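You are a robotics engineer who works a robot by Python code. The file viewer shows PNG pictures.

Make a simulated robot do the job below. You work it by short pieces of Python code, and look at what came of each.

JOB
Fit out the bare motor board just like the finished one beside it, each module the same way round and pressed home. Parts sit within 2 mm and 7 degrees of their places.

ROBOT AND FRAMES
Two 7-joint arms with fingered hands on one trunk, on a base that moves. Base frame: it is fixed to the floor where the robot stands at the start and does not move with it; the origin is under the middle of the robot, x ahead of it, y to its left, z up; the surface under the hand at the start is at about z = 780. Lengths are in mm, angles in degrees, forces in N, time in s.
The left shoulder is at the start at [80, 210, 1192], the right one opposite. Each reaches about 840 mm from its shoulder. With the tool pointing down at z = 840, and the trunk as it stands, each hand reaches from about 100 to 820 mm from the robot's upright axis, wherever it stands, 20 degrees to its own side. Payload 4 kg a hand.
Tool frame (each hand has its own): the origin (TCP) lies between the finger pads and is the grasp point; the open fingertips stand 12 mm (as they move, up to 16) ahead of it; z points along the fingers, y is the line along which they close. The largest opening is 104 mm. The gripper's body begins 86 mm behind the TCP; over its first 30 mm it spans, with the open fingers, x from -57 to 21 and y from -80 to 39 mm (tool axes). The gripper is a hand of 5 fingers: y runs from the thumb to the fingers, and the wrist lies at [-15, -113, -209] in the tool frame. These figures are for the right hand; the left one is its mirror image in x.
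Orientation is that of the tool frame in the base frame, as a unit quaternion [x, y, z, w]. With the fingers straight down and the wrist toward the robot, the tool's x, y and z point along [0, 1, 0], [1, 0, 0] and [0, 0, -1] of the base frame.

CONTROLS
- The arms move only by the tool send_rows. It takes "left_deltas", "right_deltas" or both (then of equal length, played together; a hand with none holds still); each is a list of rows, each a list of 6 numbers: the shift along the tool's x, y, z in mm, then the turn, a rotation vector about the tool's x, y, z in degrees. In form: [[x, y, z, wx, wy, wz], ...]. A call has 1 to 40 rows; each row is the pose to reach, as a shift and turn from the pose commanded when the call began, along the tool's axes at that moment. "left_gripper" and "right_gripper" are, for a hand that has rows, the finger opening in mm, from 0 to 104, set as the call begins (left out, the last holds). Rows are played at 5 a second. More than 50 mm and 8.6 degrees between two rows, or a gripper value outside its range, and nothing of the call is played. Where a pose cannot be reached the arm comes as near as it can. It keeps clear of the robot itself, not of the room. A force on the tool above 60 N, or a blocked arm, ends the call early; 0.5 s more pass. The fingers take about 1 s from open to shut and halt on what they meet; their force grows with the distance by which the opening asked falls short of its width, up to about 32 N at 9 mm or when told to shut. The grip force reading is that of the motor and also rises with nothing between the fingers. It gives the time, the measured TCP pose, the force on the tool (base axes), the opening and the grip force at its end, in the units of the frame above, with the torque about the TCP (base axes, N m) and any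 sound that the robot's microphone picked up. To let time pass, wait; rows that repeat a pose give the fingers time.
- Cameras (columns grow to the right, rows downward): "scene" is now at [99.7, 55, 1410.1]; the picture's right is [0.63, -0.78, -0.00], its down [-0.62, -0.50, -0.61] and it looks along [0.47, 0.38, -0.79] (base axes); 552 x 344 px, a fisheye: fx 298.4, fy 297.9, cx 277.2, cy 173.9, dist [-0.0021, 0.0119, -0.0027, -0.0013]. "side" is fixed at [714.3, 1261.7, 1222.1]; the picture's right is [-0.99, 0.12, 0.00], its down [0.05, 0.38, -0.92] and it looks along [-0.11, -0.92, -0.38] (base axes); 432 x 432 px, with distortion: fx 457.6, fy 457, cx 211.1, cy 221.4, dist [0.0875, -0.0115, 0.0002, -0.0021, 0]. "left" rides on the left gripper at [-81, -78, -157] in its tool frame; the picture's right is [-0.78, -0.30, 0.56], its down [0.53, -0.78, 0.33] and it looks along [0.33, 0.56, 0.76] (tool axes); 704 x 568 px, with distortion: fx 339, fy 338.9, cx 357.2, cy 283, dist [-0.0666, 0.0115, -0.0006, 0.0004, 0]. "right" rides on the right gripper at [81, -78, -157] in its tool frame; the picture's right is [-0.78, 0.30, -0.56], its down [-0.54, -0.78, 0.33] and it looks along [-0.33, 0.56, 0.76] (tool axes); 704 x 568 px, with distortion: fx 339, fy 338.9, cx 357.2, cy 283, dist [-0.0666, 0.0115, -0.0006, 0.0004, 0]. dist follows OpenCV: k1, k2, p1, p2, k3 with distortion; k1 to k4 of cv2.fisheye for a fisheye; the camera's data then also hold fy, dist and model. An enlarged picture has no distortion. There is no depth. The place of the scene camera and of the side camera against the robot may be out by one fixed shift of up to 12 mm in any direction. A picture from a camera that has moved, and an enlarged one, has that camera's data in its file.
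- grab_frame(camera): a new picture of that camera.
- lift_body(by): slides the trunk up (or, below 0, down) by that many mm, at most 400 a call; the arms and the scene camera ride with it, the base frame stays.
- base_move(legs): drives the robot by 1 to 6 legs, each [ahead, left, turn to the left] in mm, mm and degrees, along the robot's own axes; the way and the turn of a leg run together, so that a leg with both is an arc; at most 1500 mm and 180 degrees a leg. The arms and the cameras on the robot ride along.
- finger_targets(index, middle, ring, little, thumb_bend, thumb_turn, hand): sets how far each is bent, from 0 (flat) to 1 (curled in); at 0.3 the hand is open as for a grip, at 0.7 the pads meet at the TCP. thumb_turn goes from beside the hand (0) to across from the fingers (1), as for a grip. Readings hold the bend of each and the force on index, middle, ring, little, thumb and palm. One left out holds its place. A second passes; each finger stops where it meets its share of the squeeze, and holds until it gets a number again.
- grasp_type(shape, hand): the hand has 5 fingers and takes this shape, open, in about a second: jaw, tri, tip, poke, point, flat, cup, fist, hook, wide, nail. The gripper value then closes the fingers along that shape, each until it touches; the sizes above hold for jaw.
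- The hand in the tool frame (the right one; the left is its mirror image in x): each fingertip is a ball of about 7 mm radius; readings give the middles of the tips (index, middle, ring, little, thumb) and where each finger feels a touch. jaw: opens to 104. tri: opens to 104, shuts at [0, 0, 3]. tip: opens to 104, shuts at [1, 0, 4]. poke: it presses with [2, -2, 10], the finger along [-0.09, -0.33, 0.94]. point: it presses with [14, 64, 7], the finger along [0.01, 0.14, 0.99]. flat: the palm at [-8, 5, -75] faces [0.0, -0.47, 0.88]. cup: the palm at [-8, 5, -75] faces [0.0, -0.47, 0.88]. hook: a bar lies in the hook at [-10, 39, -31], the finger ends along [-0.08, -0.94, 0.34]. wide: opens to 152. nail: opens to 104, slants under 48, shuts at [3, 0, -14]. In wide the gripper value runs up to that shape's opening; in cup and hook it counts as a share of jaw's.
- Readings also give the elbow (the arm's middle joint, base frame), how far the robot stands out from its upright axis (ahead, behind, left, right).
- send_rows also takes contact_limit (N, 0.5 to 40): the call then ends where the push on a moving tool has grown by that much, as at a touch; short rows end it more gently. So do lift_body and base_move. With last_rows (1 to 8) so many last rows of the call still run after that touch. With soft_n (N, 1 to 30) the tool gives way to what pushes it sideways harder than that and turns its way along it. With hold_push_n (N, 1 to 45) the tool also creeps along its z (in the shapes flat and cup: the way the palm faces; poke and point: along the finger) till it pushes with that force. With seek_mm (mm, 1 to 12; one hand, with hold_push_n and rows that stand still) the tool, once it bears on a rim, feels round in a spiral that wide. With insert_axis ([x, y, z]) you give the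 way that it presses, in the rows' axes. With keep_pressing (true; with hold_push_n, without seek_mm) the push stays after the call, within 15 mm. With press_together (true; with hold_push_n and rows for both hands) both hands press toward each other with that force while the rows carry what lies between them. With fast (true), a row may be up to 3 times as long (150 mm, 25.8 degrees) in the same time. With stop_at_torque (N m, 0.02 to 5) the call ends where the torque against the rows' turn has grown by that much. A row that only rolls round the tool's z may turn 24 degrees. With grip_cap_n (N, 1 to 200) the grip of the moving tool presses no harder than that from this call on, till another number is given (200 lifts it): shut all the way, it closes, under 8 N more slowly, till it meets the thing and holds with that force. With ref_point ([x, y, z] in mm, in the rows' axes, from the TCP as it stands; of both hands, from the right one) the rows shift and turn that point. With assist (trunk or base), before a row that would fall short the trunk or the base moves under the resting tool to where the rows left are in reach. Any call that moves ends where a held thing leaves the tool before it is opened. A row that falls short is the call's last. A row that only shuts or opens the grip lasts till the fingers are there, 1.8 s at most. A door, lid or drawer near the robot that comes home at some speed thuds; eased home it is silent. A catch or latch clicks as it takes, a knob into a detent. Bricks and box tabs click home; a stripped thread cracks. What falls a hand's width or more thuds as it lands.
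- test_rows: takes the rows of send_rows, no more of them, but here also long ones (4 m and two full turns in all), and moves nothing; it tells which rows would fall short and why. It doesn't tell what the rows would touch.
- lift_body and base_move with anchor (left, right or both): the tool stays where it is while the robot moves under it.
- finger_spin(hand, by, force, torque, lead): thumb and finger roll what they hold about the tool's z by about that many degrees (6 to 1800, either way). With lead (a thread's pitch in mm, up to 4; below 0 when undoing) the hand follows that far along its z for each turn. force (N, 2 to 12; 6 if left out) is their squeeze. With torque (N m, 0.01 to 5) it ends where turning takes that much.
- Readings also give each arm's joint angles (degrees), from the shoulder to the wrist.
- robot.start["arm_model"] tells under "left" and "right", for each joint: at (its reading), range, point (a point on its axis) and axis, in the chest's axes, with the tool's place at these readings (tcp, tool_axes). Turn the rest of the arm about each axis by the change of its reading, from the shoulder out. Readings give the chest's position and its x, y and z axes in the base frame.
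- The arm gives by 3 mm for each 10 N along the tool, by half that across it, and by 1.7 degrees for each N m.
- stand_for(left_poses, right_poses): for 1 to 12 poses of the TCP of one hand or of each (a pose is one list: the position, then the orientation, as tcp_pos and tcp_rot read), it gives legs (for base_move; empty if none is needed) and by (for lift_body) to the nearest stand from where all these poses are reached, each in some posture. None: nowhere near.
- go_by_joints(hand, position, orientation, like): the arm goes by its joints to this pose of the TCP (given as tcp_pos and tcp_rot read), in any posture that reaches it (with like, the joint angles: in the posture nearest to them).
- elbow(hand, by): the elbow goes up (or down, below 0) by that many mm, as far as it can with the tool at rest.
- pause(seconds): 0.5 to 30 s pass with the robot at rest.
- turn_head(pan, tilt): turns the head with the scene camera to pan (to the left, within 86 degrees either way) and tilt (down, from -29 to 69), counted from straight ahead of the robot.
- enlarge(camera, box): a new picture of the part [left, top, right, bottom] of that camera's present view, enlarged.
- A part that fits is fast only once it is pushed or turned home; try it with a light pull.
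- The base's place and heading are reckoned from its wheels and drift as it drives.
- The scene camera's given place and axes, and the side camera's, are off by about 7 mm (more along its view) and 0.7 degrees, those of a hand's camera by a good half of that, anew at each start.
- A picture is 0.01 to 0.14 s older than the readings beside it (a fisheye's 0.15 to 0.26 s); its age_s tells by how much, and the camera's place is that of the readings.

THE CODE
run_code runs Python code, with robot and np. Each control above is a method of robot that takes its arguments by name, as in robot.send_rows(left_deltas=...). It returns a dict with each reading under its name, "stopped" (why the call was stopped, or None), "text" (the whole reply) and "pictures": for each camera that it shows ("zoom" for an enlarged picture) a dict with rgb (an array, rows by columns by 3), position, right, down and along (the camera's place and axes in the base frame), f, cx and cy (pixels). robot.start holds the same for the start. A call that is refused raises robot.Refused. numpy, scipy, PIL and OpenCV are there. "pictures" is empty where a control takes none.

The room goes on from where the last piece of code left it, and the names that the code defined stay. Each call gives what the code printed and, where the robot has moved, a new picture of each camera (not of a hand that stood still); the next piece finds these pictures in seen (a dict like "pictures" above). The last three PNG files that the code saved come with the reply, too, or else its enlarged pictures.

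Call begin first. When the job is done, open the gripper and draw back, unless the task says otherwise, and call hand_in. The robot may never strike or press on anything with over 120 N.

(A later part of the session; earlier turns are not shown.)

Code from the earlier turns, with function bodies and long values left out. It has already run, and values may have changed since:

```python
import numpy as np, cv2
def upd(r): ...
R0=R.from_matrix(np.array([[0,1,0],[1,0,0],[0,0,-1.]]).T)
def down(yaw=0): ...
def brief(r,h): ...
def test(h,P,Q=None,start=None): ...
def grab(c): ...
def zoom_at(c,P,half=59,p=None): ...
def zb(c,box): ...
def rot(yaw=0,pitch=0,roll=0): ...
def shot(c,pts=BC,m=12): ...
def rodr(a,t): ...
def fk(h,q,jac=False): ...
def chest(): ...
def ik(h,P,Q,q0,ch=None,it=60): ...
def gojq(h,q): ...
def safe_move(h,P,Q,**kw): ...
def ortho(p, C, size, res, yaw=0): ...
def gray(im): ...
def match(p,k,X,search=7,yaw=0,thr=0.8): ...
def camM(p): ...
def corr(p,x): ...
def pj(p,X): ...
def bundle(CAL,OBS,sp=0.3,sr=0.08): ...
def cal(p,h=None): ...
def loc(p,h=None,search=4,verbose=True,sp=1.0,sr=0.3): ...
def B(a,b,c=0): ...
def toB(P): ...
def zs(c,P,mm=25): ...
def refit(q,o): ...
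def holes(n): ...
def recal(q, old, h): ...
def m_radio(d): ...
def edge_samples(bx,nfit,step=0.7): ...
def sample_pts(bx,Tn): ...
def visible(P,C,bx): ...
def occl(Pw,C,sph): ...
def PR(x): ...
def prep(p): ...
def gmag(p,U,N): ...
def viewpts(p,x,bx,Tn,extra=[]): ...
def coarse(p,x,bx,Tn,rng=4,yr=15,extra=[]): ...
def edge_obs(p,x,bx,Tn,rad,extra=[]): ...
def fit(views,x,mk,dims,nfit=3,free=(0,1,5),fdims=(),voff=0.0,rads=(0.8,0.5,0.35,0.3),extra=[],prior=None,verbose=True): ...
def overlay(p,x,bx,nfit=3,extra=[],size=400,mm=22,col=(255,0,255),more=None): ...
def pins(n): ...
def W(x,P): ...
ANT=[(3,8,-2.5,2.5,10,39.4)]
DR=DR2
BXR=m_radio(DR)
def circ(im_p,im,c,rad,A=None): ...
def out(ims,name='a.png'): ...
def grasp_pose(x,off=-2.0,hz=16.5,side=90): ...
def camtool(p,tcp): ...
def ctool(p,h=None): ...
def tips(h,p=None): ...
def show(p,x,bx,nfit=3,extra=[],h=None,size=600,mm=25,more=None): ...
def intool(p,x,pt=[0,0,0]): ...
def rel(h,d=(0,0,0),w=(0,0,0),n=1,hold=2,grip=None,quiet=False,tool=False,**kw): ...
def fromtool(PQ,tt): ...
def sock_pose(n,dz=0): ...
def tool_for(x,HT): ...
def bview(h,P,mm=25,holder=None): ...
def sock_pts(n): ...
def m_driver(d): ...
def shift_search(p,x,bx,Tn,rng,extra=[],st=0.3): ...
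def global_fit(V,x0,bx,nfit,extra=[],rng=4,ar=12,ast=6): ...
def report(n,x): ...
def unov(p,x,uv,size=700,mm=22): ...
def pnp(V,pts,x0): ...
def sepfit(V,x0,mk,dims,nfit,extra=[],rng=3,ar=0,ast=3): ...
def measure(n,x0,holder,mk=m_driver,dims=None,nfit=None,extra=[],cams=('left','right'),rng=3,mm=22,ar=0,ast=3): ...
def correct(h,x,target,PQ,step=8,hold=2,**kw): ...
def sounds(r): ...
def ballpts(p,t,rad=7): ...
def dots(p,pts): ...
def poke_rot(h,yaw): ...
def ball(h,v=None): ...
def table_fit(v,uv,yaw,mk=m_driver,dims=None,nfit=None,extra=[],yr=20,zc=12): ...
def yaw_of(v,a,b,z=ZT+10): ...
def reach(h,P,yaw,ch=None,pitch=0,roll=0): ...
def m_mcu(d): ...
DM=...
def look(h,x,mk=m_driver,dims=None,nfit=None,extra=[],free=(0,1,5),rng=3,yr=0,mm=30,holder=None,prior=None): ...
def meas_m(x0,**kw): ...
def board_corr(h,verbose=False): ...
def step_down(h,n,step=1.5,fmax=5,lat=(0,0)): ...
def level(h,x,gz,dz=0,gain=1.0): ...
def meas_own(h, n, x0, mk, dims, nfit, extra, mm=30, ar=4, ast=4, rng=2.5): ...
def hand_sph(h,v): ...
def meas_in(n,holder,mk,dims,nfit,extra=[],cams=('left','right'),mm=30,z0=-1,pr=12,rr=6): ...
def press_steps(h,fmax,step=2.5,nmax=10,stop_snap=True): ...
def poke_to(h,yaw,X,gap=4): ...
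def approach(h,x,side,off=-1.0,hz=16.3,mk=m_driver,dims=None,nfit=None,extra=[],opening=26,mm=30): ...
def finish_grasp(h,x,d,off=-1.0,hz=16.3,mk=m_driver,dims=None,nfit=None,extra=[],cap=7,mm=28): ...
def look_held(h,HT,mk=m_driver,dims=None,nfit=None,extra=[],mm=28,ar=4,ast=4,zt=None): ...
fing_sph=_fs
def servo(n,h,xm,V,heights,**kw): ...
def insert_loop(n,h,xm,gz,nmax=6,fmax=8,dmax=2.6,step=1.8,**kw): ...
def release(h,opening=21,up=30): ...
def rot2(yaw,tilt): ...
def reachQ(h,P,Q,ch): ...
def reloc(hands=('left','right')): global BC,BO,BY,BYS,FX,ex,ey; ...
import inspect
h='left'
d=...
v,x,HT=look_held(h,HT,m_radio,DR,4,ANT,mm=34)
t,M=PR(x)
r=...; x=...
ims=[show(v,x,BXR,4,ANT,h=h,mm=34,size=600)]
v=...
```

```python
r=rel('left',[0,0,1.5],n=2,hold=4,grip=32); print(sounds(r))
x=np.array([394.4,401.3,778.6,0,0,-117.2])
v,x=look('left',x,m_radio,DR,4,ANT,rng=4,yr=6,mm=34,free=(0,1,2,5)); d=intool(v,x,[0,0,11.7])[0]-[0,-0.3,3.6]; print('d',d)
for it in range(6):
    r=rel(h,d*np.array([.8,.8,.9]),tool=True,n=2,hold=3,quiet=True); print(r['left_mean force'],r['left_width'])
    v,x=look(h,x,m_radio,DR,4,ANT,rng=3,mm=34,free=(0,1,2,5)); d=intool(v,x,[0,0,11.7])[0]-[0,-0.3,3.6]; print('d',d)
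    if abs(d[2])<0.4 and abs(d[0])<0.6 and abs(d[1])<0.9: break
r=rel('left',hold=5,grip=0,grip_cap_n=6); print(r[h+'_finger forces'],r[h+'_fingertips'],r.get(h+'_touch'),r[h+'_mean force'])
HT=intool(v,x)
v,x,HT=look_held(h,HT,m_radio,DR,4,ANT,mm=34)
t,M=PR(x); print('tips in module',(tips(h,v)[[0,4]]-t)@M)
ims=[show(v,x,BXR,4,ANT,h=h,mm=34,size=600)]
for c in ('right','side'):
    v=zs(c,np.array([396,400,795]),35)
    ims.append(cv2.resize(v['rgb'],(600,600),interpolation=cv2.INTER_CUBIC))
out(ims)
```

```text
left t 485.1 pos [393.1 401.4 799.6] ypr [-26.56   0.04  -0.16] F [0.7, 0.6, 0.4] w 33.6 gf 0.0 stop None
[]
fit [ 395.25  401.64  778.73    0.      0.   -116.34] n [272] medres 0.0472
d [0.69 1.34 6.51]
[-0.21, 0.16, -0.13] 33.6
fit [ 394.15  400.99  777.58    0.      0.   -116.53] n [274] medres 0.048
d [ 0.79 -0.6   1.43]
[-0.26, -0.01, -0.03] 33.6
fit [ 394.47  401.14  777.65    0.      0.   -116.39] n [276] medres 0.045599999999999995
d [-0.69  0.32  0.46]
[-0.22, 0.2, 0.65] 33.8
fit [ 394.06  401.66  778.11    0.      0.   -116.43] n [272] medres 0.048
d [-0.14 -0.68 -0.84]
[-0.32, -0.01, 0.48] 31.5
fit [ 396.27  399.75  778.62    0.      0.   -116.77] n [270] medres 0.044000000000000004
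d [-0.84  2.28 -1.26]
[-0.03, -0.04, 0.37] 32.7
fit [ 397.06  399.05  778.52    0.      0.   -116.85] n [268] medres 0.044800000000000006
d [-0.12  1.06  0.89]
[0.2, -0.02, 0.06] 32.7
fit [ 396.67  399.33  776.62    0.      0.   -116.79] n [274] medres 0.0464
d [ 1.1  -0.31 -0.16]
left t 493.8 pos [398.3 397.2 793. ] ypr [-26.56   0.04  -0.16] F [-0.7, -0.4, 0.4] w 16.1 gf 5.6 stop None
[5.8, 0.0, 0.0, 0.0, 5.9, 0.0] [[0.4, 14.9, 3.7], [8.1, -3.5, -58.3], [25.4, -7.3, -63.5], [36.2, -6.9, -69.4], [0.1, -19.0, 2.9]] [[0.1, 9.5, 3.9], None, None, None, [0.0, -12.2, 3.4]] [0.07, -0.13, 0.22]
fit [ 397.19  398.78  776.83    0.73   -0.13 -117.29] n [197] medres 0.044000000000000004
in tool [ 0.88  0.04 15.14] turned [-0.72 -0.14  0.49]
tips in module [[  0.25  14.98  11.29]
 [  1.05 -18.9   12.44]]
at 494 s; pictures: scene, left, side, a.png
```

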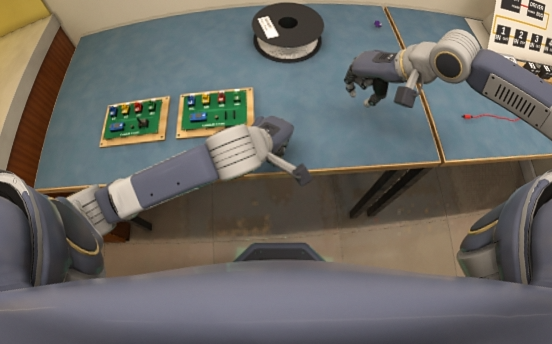

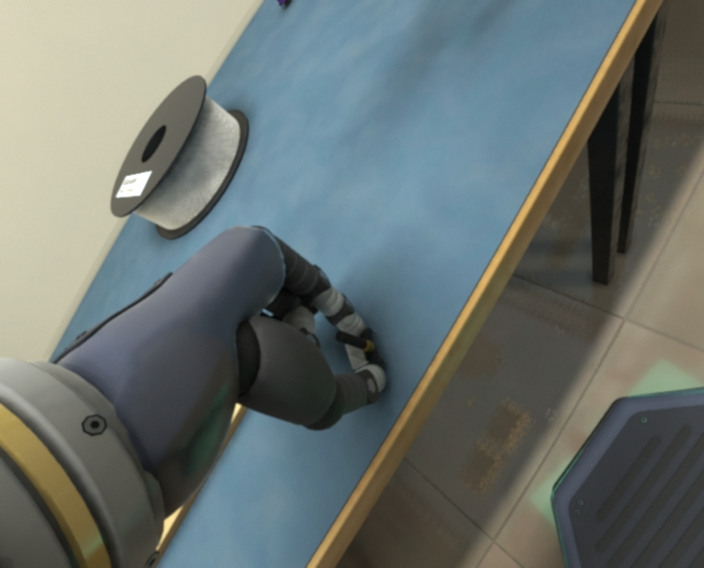

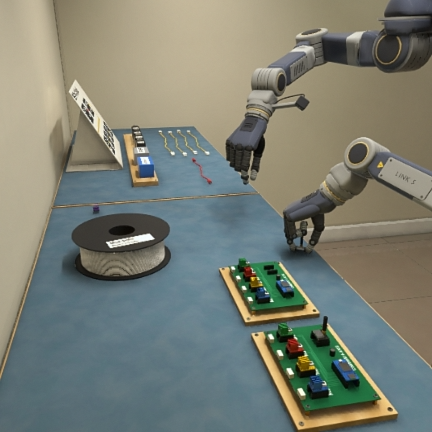

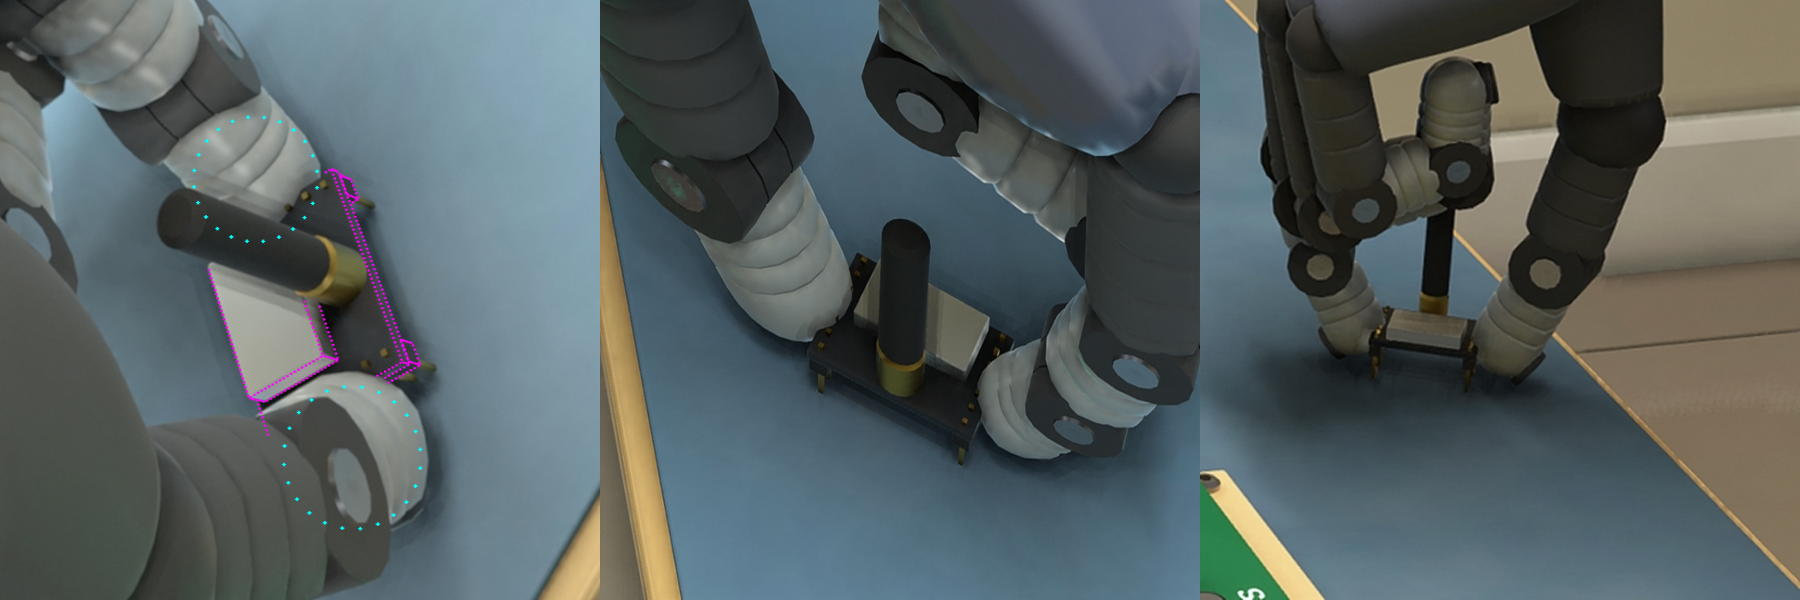

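```python
r=rel(h,[0,0,4.0],n=4,hold=3)
for i in range(3):
    print(r[h+'_finger forces'],r[h+'_fingertips'][0],r[h+'_fingertips'][4],r.get(h+'_touch'),r[h+'_mean force'],sounds(r))
    v,x,H2=look_held(h,HT,m_radio,DR,4,ANT,mm=34)
    r=upd(robot.pause(seconds=4))
ims=[show(v,x,BXR,4,ANT,h=h,mm=34,size=600)]
for c in ('right','side'):
    v=zs(c,np.array([396,400,795]),35)
    ims.append(cv2.resize(v['rgb'],(600,600),interpolation=cv2.INTER_CUBIC))
out(ims)
```

```text
left t 495.5 pos [397.8 398.9 796.6] ypr [-26.56   0.04  -0.16] F [0.4, 0.4, 1.4] w 16.8 gf 5.9 stop None
[4.4, 0.0, 0.0, 0.0, 4.1, 0.0] [-1.1, 14.0, 4.2] [0.2, -17.0, 3.0] [[-0.4, 8.8, 5.5], None, None, None, [-0.6, -13.0, 6.1]] [-0.14, 0.01, 1.45] []
fit [ 396.6   398.48  783.83   11.46   -3.48 -117.7 ] n [159] medres 0.0576
in tool [-0.75 -0.94 15.14] turned [-10.68  -3.62   0.02]
[4.7, 0.1, 0.0, 0.1, 4.6, 0.1] [0.3, 13.9, 3.6] [-0.6, -17.5, 2.4] [[-0.1, 9.7, 4.3], None, None, None, [-1.5, -12.4, 6.1]] [0.33, 0.47, 1.71] []
fit [ 399.39  397.33  783.83   12.71   -3.49 -118.02] n [132] medres 0.04
in tool [-0.62  2.11 15.15] turned [-11.92  -3.69   0.29]
[4.8, 0.0, 0.1, 0.1, 4.7, 0.1] [0.3, 13.9, 3.6] [-0.6, -17.5, 2.4] [[0.1, 9.3, 5.0], None, None, None, [-0.4, -12.9, 6.6]] [0.19, 0.61, 1.66] []
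fit [ 399.48  397.34  783.83   13.05   -3.13 -118.06] n [134] medres 0.0408
in tool [-0.58  2.18 15.15] turned [-12.27  -3.33   0.36]
at 508 s; pictures: scene, left, side, a.png
```

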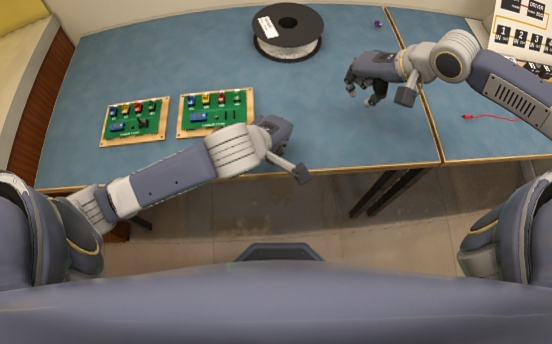

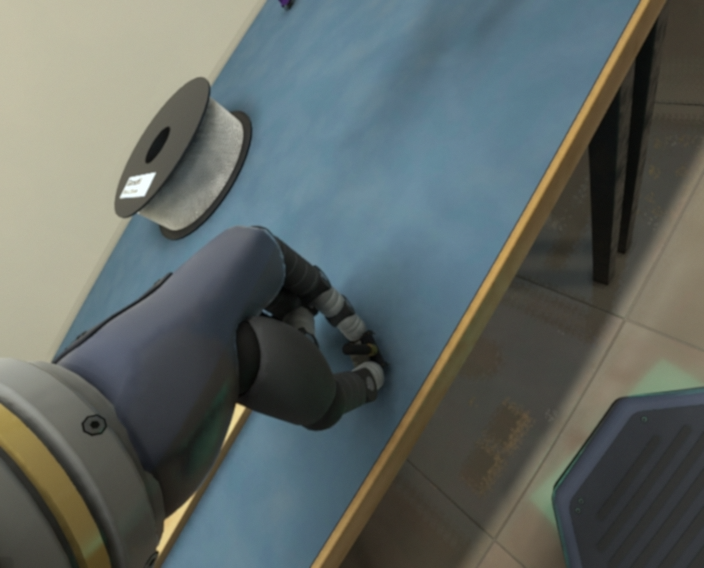

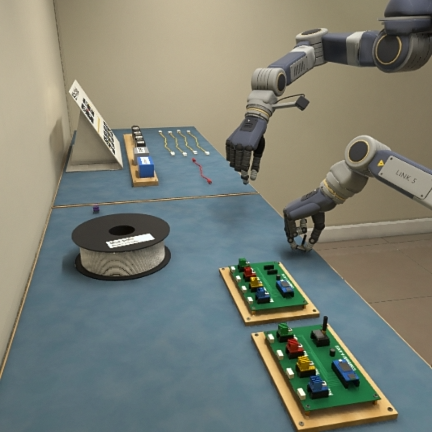

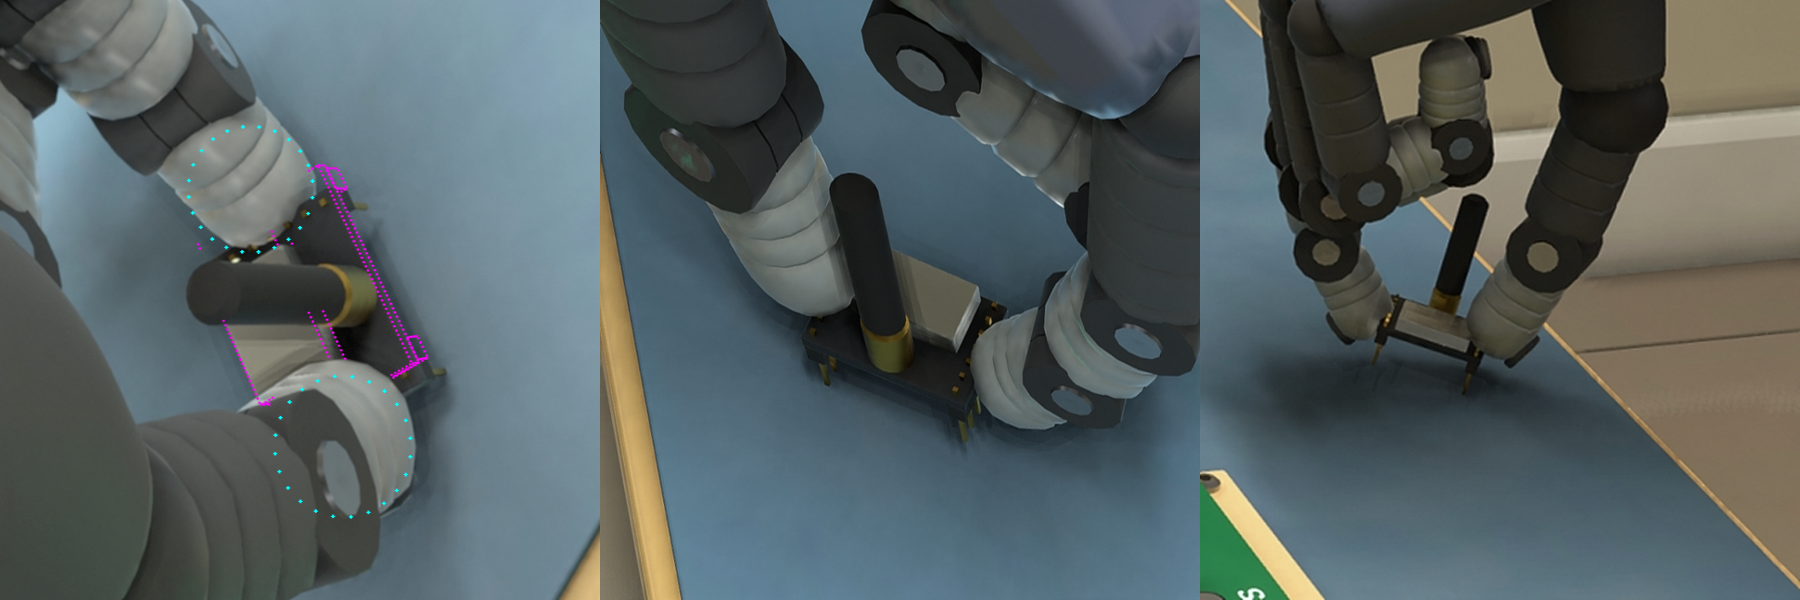

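```python
for i in range(2):
    r=rel(h,[0,0,-2.0],n=3,hold=3,quiet=True); print(r['left_mean force'],r[h+'_finger forces'])
ims=[]
v=zs('side',np.array([396,400,795]),35); ims.append(cv2.resize(v['rgb'],(600,600),interpolation=cv2.INTER_CUBIC))
r=rel(h,hold=5,grip=30); print(sounds(r),r[h+'_finger forces'],r[h+'_fingertips'])
x=np.array([397,399,778,0,0,-117.2])
v,x=look('left',x,m_radio,DR,4,ANT,rng=4,yr=6,mm=34,free=(0,1,2,5)); d=intool(v,x,[-0.8,0,9.3])[0]-[0,-0.3,3.6]; print('d',d)
ims.append(show(v,x,BXR,4,ANT,h=h,mm=34,size=600))
v2=zs('side',np.array([396,400,795]),35); ims.append(cv2.resize(v2['rgb'],(600,600),interpolation=cv2.INTER_CUBIC))
out(ims)
```

```text
[-0.95, 0.3, 5.32] [4.2, 0.1, 0.0, 0.0, 7.6, 0.0]
[-1.56, 1.64, 8.19] [3.7, 0.0, 0.0, 0.0, 10.7, 0.0]
left t 513.6 pos [397.6 399.3 797. ] ypr [-26.56   0.04  -0.16] F [0.1, -0.4, 0.1] w 33.3 gf 0.1 stop None
[] [0.0, 0.0, 0.0, 0.0, 0.0, 0.0] [[-1.5, 22.8, 3.2], [8.6, -4.2, -48.7], [25.7, -6.8, -55.0], [36.3, -8.3, -62.1], [-0.8, -23.4, 3.6]]
fit [ 399.87  398.26  779.2     0.      0.   -116.94] n [276] medres 0.044800000000000006
d [1.78 2.43 6.71]
at 514 s; pictures: scene, left, side, a.png
```

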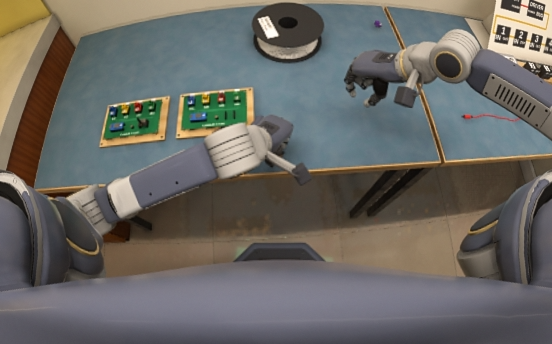

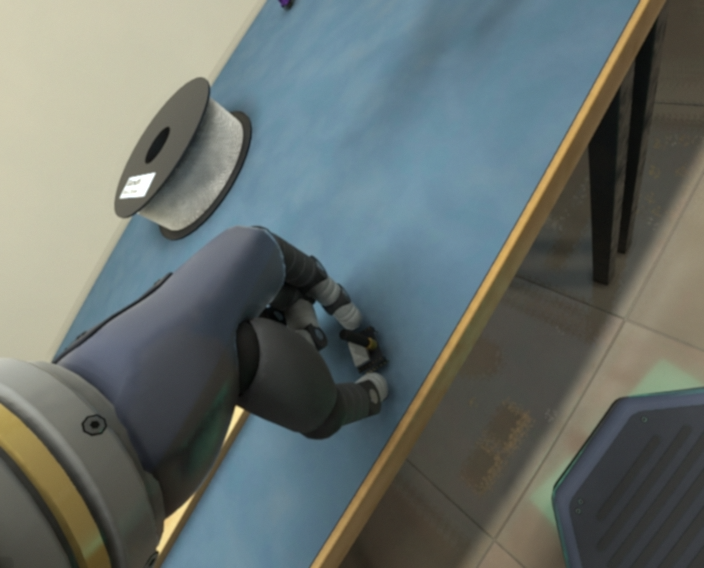

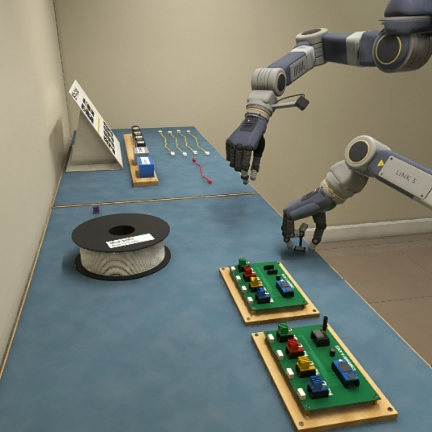

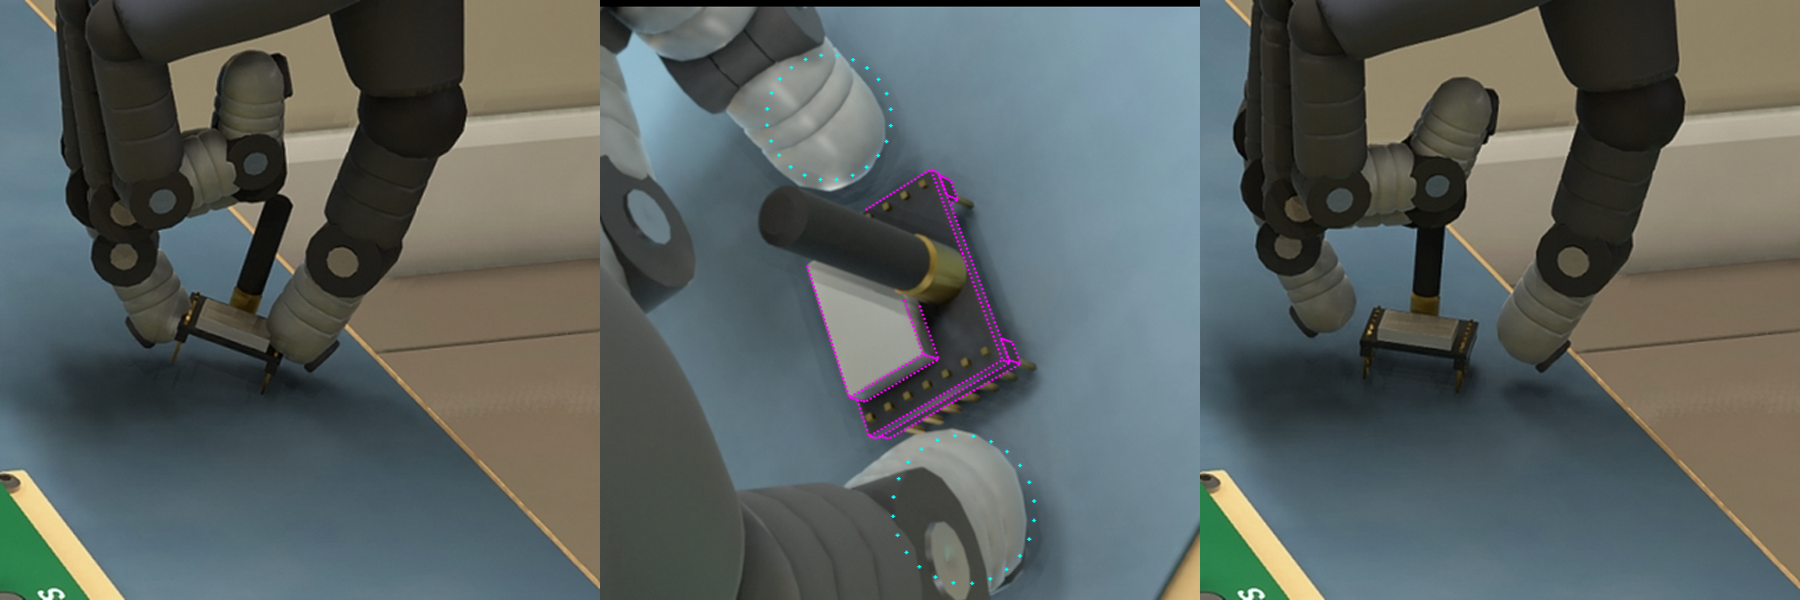

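```python
OFF=-1.0; HZ=9.2
r=rel(h,[d[0],d[1],0],[-1.9,0,0],tool=True,n=2,hold=3,quiet=True)
for it in range(8):
    v,x=look(h,x,m_radio,DR,4,ANT,rng=3,mm=34,free=(0,1,2,5)); d=intool(v,x,[OFF,0,HZ])[0]-[0,-0.3,3.6]; print('d',d,r['left_mean force'],r['left_finger forces'],r['left_width'],r['left_touch'] if 'left_touch' in r else None)
    if abs(d[2])<0.5 and abs(d[0])<0.6 and abs(d[1])<1.0: break
    dd=d*np.array([.7,.7,.8]); dd[2]=min(dd[2],2.5)
    r=rel(h,dd,tool=True,n=2,hold=3,quiet=True)
ims=[show(v,x,BXR,4,ANT,h=h,mm=34,size=600)]
for c in ('right','side'):
    v2=zs(c,np.array([398,399,795]),35)
    ims.append(cv2.resize(v2['rgb'],(600,600),interpolation=cv2.INTER_CUBIC))
out(ims)
```

```text
fit [ 399.32  399.02  779.01    0.      0.   -116.92] n [270] medres 0.0472
d [-0.48  0.16  2.71] [-0.67, 0.52, 2.42] [0.0, 0.1, 0.0, 0.0, 3.9, 0.0] 29.7 [None, None, None, None, [-2.4, -26.7, 12.8]]
fit [ 400.05  400.4   778.65    0.      0.   -116.94] n [275] medres 0.044000000000000004
d [-0.32  0.53  1.79] [-0.82, 1.9, 6.89] [0.1, 0.0, 0.0, 0.1, 6.9, 0.1] 32.1 [None, None, None, None, [-3.1, -26.4, 11.4]]
fit [ 398.77  398.63  777.92    0.      0.   -116.8 ] n [268] medres 0.044800000000000006
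d [0.18 0.11 1.94] [-1.75, 3.12, 9.19] [0.0, 0.1, 0.1, 0.0, 9.6, 0.0] 31.5 [None, None, None, None, [-4.2, -26.2, 12.2]]
fit [ 399.22  398.81  778.4     0.      0.   -116.85] n [274] medres 0.0464
d [-0.46  0.51  1.91] [-1.8, 3.77, 11.55] [0.1, 0.0, 0.1, 0.0, 10.7, 0.0] 32.2 [None, None, None, None, [-4.5, -26.4, 12.2]]
fit [ 399.13  398.82  778.49    0.      0.   -116.93] n [268] medres 0.0464
d [-0.51  0.22  1.83] [-2.26, 4.16, 13.41] [0.1, 0.0, 0.0, 0.0, 14.4, 0.1] 32.2 [None, None, None, None, [-3.4, -27.1, 12.5]]
fit [ 398.98  398.93  778.71    0.      0.   -116.81] n [272] medres 0.0472
d [-0.45  0.14  1.8 ] [-2.68, 4.9, 18.63] [0.0, 0.0, 0.0, 0.1, 19.2, 0.1] 31.4 [None, None, None, None, [-4.8, -26.7, 11.8]]
fit [ 399.04  399.03  778.55    0.      0.   -116.82] n [274] medres 0.0496
d [-0.11  0.4   1.74] [-3.44, 5.28, 22.35] [0.0, 0.0, 0.1, 0.1, 21.4, 0.0] 31.8 [None, None, None, None, [-3.4, -26.1, 11.8]]
fit [ 399.05  399.    778.72    0.      0.   -116.87] n [274] medres 0.044800000000000006
d [-0.21  0.52  1.59] [-3.05, 5.8, 23.7] [0.0, 0.1, 0.0, 0.0, 23.5, 0.1] 31.9 [None, None, None, None, [-2.3, -26.1, 12.2]]
at 524 s; pictures: scene, left, side, a.png
```

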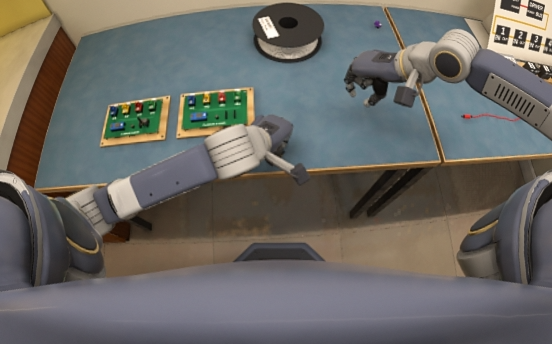

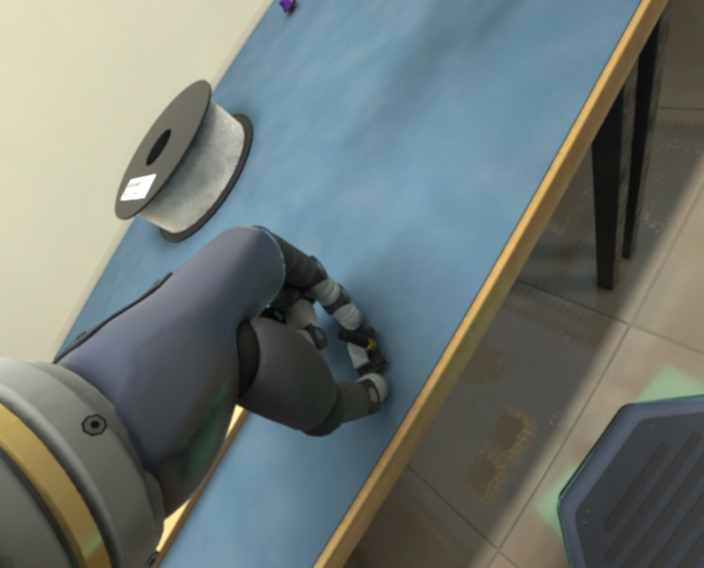

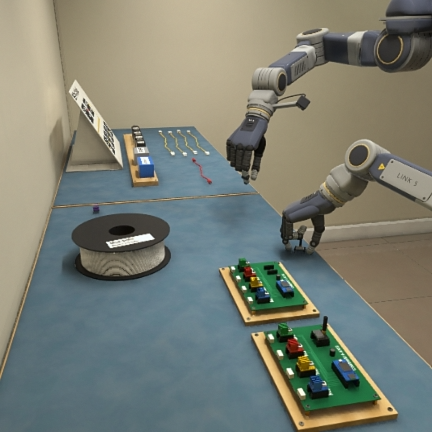

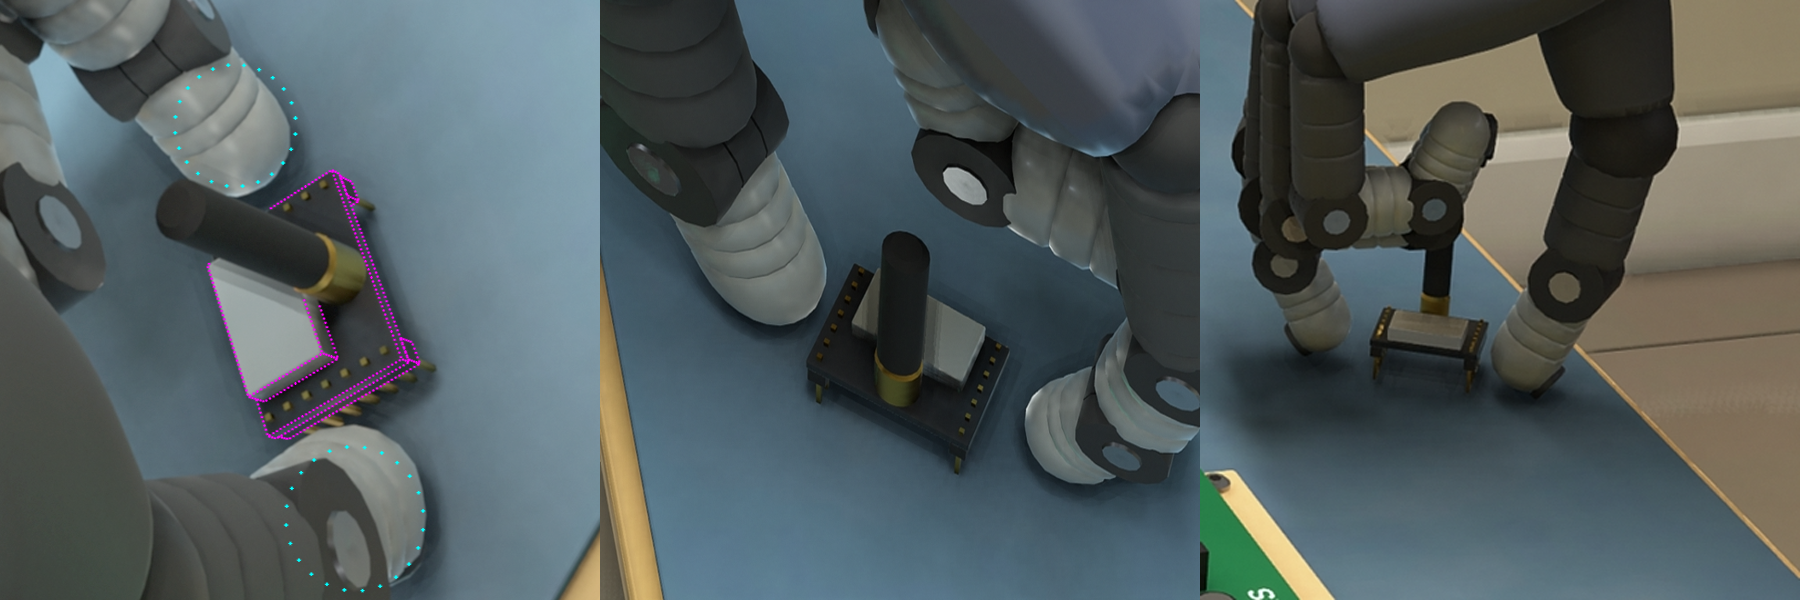

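```python
for i in range(8):
    f=np.array(r['left_mean force'])
    if f[2]<0.6: break
    r=rel(h,[0,0,float(np.clip(f[2]*0.3,0.7,4))],n=2,hold=3,quiet=True); print(r['left_mean force'],r['left_finger forces'],r['left_width'],r['left_fingertips'][0],r['left_fingertips'][4])
v,x=look(h,x,m_radio,DR,4,ANT,rng=3,mm=34,free=(0,1,2,5)); d=intool(v,x,[OFF,0,HZ])[0]-[0,-0.3,3.6]; print('d',d)
ims=[show(v,x,BXR,4,ANT,h=h,mm=34,size=600)]
for c in ('right','side'):
    v2=zs(c,np.array([398,399,795]),35)
    ims.append(cv2.resize(v2['rgb'],(600,600),interpolation=cv2.INTER_CUBIC))
out(ims)
```

```text
[-3.96, 6.84, 20.9] [0.1, 0.1, 0.0, 0.0, 20.1, 0.1] 31.1 [-1.5, 22.8, 3.2] [-0.4, -22.6, 3.6]
[-2.74, 5.55, 11.4] [0.1, 0.1, 0.1, 0.1, 11.8, 0.0] 30.6 [-1.5, 22.8, 3.2] [-1.2, -21.6, 3.0]
[0.05, -0.07, 0.31] [0.1, 0.0, 0.0, 0.0, 0.7, 0.0] 29.8 [-1.5, 22.8, 3.2] [-1.2, -21.6, 3.0]
fit [ 400.09  396.45  776.32    0.      0.   -116.88] n [154] medres 0.06559999999999999
d [1.9  0.   4.67]
at 528 s; pictures: scene, left, side, a.png
```

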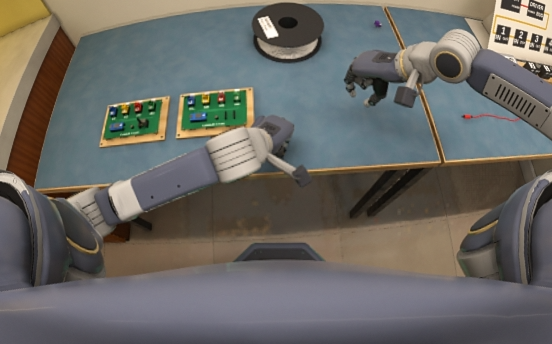

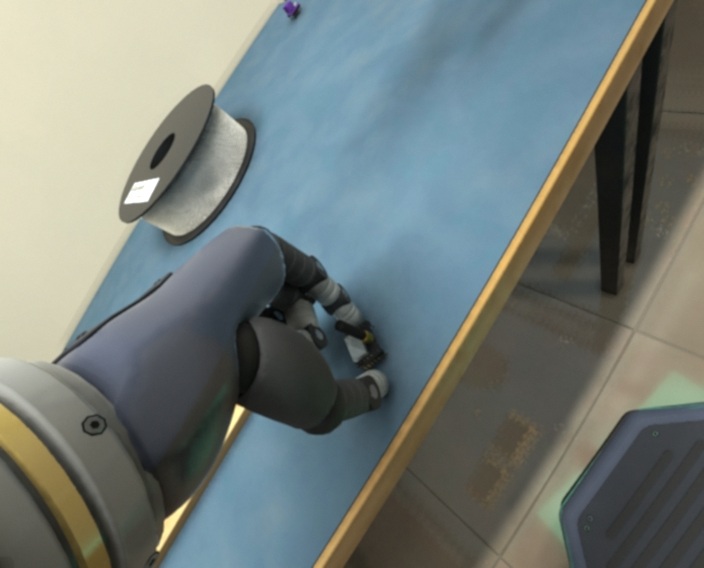

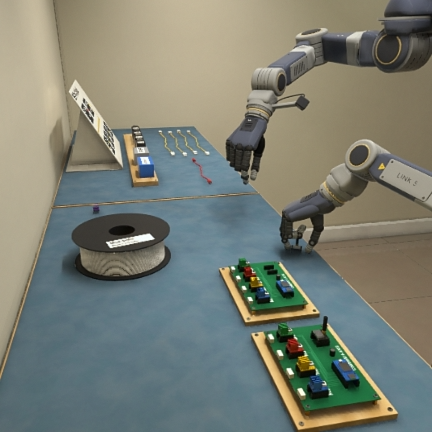

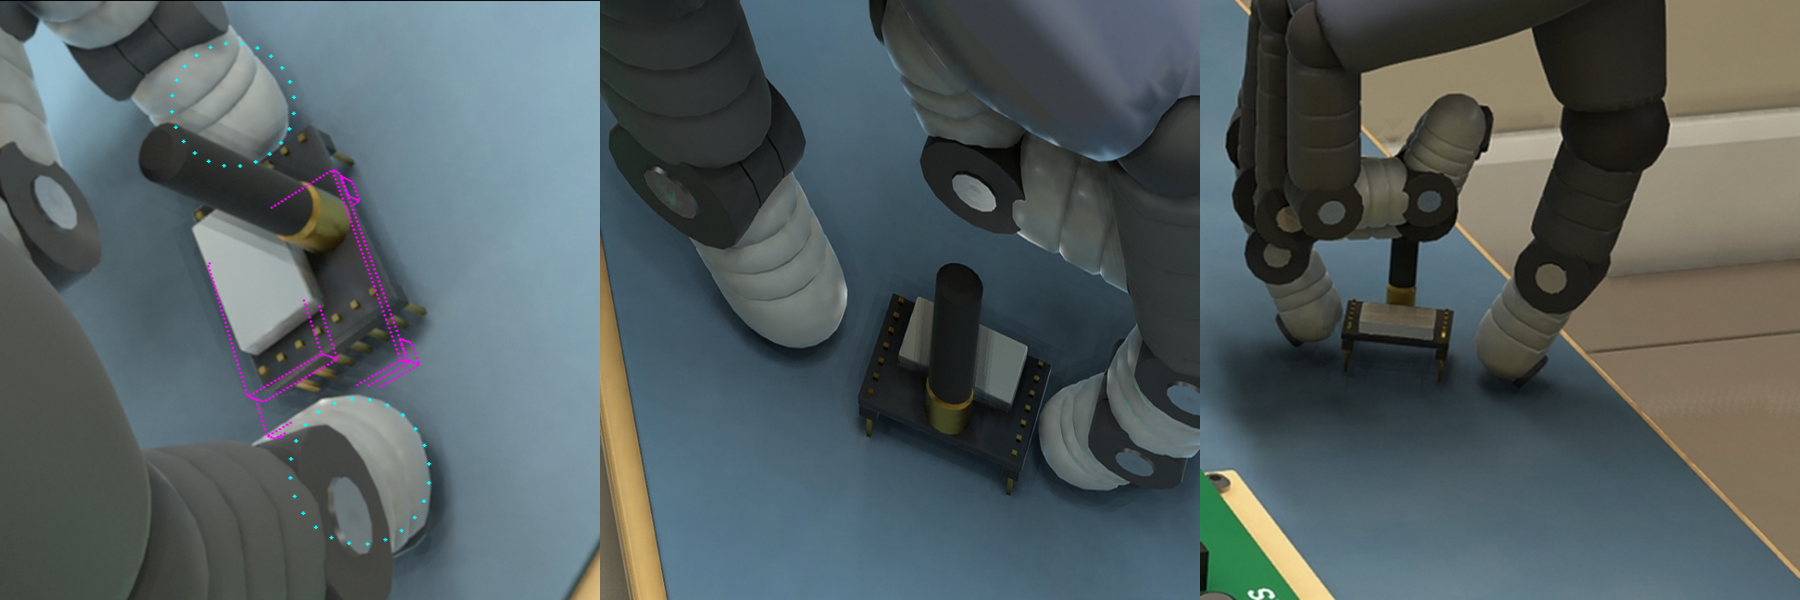

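```python
r=rel(h,[0,0,14],n=4,hold=2,quiet=True)
r=rel(h,[0,0,0],[1.9,0,0],tool=True,n=2,hold=3); print(r['left_mean force'])
x=np.array([403,393,778.6,0,0,-121.])
v,x=look(h,x,m_radio,DR,4,ANT,rng=6,yr=10,mm=36,free=(0,1,2,5))
ims=[show(v,x,BXR,4,ANT,h=h,mm=36,size=600)]
XV={}
for c in ('right','side'):
    v2=zs(c,W(x,[0,0,15]),40); v2['sph']=fing_sph(h,v)
    xc,s=coarse(v2,x,BXR,edge_samples(BXR,4,1.0),10 if c=='side' else 6,0,ANT); x2,_,_=fit([v2],xc,m_radio,DR,nfit=4,extra=ANT,free=(0,1,5),rads=(0.6,0.4,0.3,0.3)); XV[c]=x2
    ims.append(show(v2,x2,BXR,4,ANT,mm=36,size=600))
out(ims)
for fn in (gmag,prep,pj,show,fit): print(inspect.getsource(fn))
print(DM)
```

```text
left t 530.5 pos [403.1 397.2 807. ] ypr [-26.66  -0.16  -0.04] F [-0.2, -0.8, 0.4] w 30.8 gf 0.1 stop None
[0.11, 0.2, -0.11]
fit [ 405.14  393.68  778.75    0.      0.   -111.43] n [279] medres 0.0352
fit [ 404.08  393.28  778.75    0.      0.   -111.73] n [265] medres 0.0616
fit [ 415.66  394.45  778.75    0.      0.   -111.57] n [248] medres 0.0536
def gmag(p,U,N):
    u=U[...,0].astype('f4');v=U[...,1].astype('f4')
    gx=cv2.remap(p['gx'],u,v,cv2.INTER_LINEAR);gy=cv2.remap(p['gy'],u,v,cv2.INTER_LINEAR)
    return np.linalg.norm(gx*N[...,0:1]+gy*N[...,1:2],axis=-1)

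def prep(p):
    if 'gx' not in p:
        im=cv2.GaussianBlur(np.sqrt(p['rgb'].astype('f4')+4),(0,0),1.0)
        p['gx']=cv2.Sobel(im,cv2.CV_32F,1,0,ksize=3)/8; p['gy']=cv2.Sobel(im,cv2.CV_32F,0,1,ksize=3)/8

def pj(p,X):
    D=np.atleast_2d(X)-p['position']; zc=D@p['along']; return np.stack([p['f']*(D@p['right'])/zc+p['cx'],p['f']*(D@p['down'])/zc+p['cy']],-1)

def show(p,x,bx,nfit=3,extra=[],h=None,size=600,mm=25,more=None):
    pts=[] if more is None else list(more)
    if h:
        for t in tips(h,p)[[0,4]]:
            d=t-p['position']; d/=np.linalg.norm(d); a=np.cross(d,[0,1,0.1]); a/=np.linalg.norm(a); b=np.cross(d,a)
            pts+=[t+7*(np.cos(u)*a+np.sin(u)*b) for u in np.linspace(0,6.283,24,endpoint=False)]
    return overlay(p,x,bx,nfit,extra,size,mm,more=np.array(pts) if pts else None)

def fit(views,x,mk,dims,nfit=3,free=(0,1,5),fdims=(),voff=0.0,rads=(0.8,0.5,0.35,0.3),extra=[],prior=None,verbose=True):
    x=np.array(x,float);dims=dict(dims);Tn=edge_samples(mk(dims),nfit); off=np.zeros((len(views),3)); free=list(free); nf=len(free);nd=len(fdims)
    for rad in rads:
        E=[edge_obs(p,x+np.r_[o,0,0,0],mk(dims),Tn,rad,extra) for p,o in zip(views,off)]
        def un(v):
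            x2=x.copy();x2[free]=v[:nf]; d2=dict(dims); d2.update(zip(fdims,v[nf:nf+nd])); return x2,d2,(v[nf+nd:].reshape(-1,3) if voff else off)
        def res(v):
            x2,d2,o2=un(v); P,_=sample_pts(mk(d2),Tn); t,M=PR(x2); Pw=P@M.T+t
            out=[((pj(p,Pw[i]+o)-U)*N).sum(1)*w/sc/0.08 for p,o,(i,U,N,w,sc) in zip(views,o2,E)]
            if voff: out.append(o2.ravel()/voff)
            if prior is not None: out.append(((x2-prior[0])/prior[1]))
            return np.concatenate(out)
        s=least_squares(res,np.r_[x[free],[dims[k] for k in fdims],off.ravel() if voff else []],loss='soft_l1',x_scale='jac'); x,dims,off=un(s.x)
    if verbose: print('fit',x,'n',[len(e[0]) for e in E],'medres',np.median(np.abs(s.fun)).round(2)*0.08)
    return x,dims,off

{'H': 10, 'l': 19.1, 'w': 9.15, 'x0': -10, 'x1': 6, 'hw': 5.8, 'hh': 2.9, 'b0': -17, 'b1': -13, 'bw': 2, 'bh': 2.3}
at 531 s; pictures: scene, left, side, a.png
```

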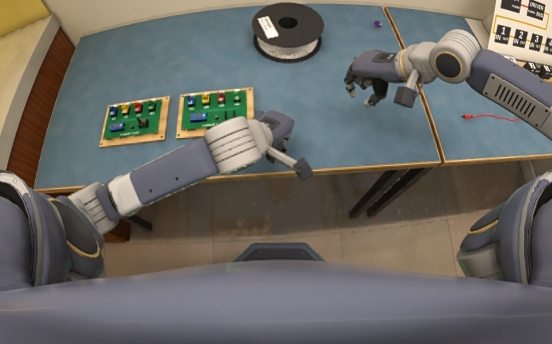

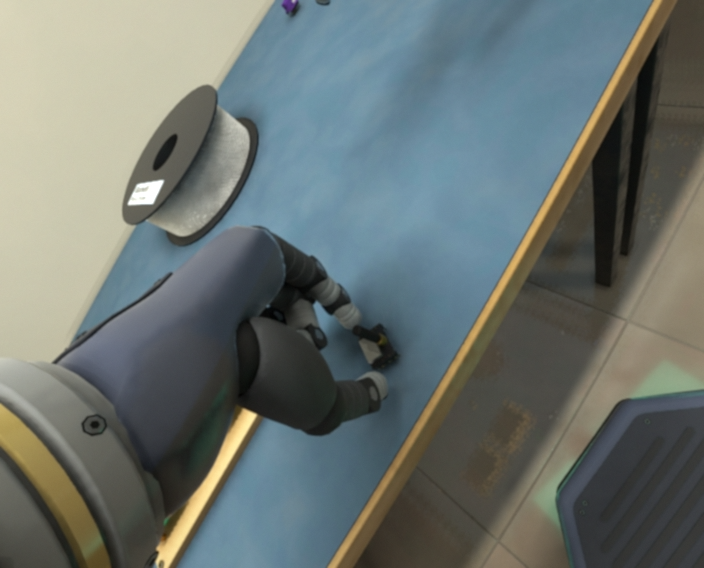

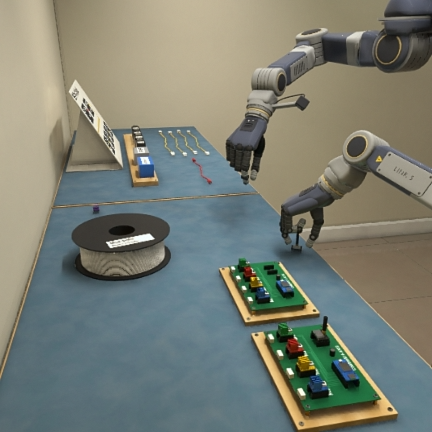

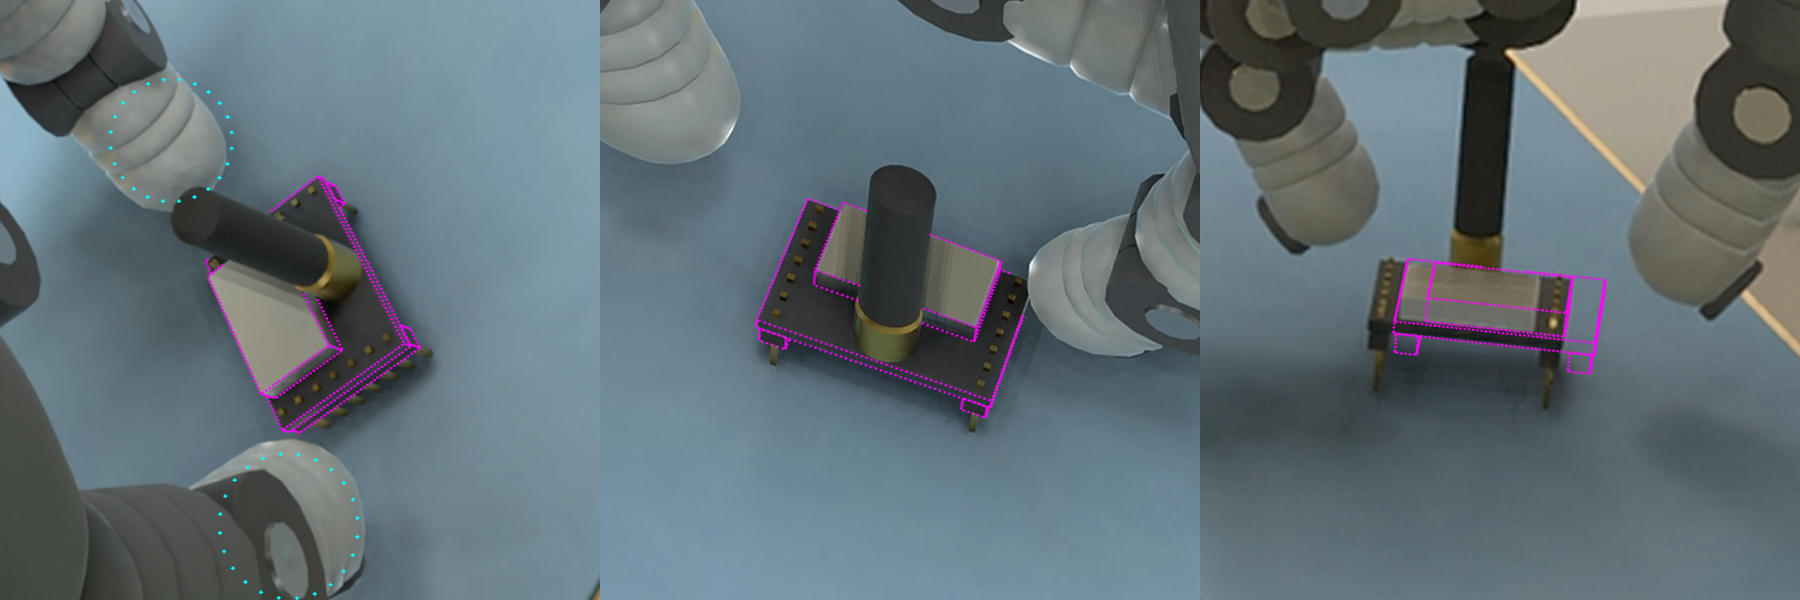

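```python
BIAS=np.array([0.8,1.35,1.85]); GP=[5.5,0,20.5]
def antpts(x,r=2.9,zz=(15,39.4)): return W(x,np.array([[5.5+r*np.cos(u),r*np.sin(u),z] for z in zz for u in np.linspace(0,6.283,20,endpoint=False)]))
def dnow(x,gp=None):
    v,x=look(h,x,m_radio,DR,4,ANT,rng=3.5,mm=38,free=(0,1,2,5)); d=intool(v,x,gp or GP)[0]-BIAS-[0,-0.3,3.6]
    dy=((ctool(v)[1]*R0.inv()).as_euler('zyx',degrees=True)[0]-(x[5]+90)+180)%360-180
    print('d',d,'dyaw',round(dy,1)); return v,x,d,dy
v,x,d,dy=dnow(x)
r=rel(h,d-[0,0,3],[0,0,dy],tool=True,n=3,hold=3,grip=24,quiet=True); print(r['left_mean force'],r['left_finger forces'],r['left_width'])
for it in range(5):
    v,x,d,dy=dnow(x)
    if (abs(d[2])<0.8 and abs(d[0])<0.45 and abs(d[1])<1.0) or max(r['left_finger forces'])>0.5: break
    r=rel(h,d*0.75,tool=True,n=2,hold=3,quiet=True); print(r['left_mean force'],r['left_finger forces'],r['left_width'])
ims=[show(v,x,BXR,4,ANT,h=h,mm=38,size=600,more=antpts(x))]
for c in ('right','side'):
    v2=zs(c,W(x,[0,0,18]),35)
    ims.append(cv2.resize(v2['rgb'],(600,600),interpolation=cv2.INTER_CUBIC))
out(ims)
```

```text
fit [ 405.13  393.69  778.76    0.      0.   -111.43] n [272] medres 0.045599999999999995
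d [-8.6   4.3   3.19] dyaw -5.1
[-0.01, 0.2, 0.24] [0.0, 0.0, 0.1, 0.0, 0.1, 0.0] 20.7
fit [ 404.76  394.09  777.1     0.      0.   -111.67] n [149] medres 0.0488
d [0.27 0.07 3.21] dyaw 0.3
[-0.08, -0.09, 0.13] [0.1, 0.0, 0.0, 0.0, 0.1, 0.0] 21.6
fit [ 404.48  394.36  779.6     0.      0.   -111.63] n [159] medres 0.032799999999999996
d [ 0.39 -0.95  0.49] dyaw 0.1
at 533 s; pictures: scene, left, side, a.png
```

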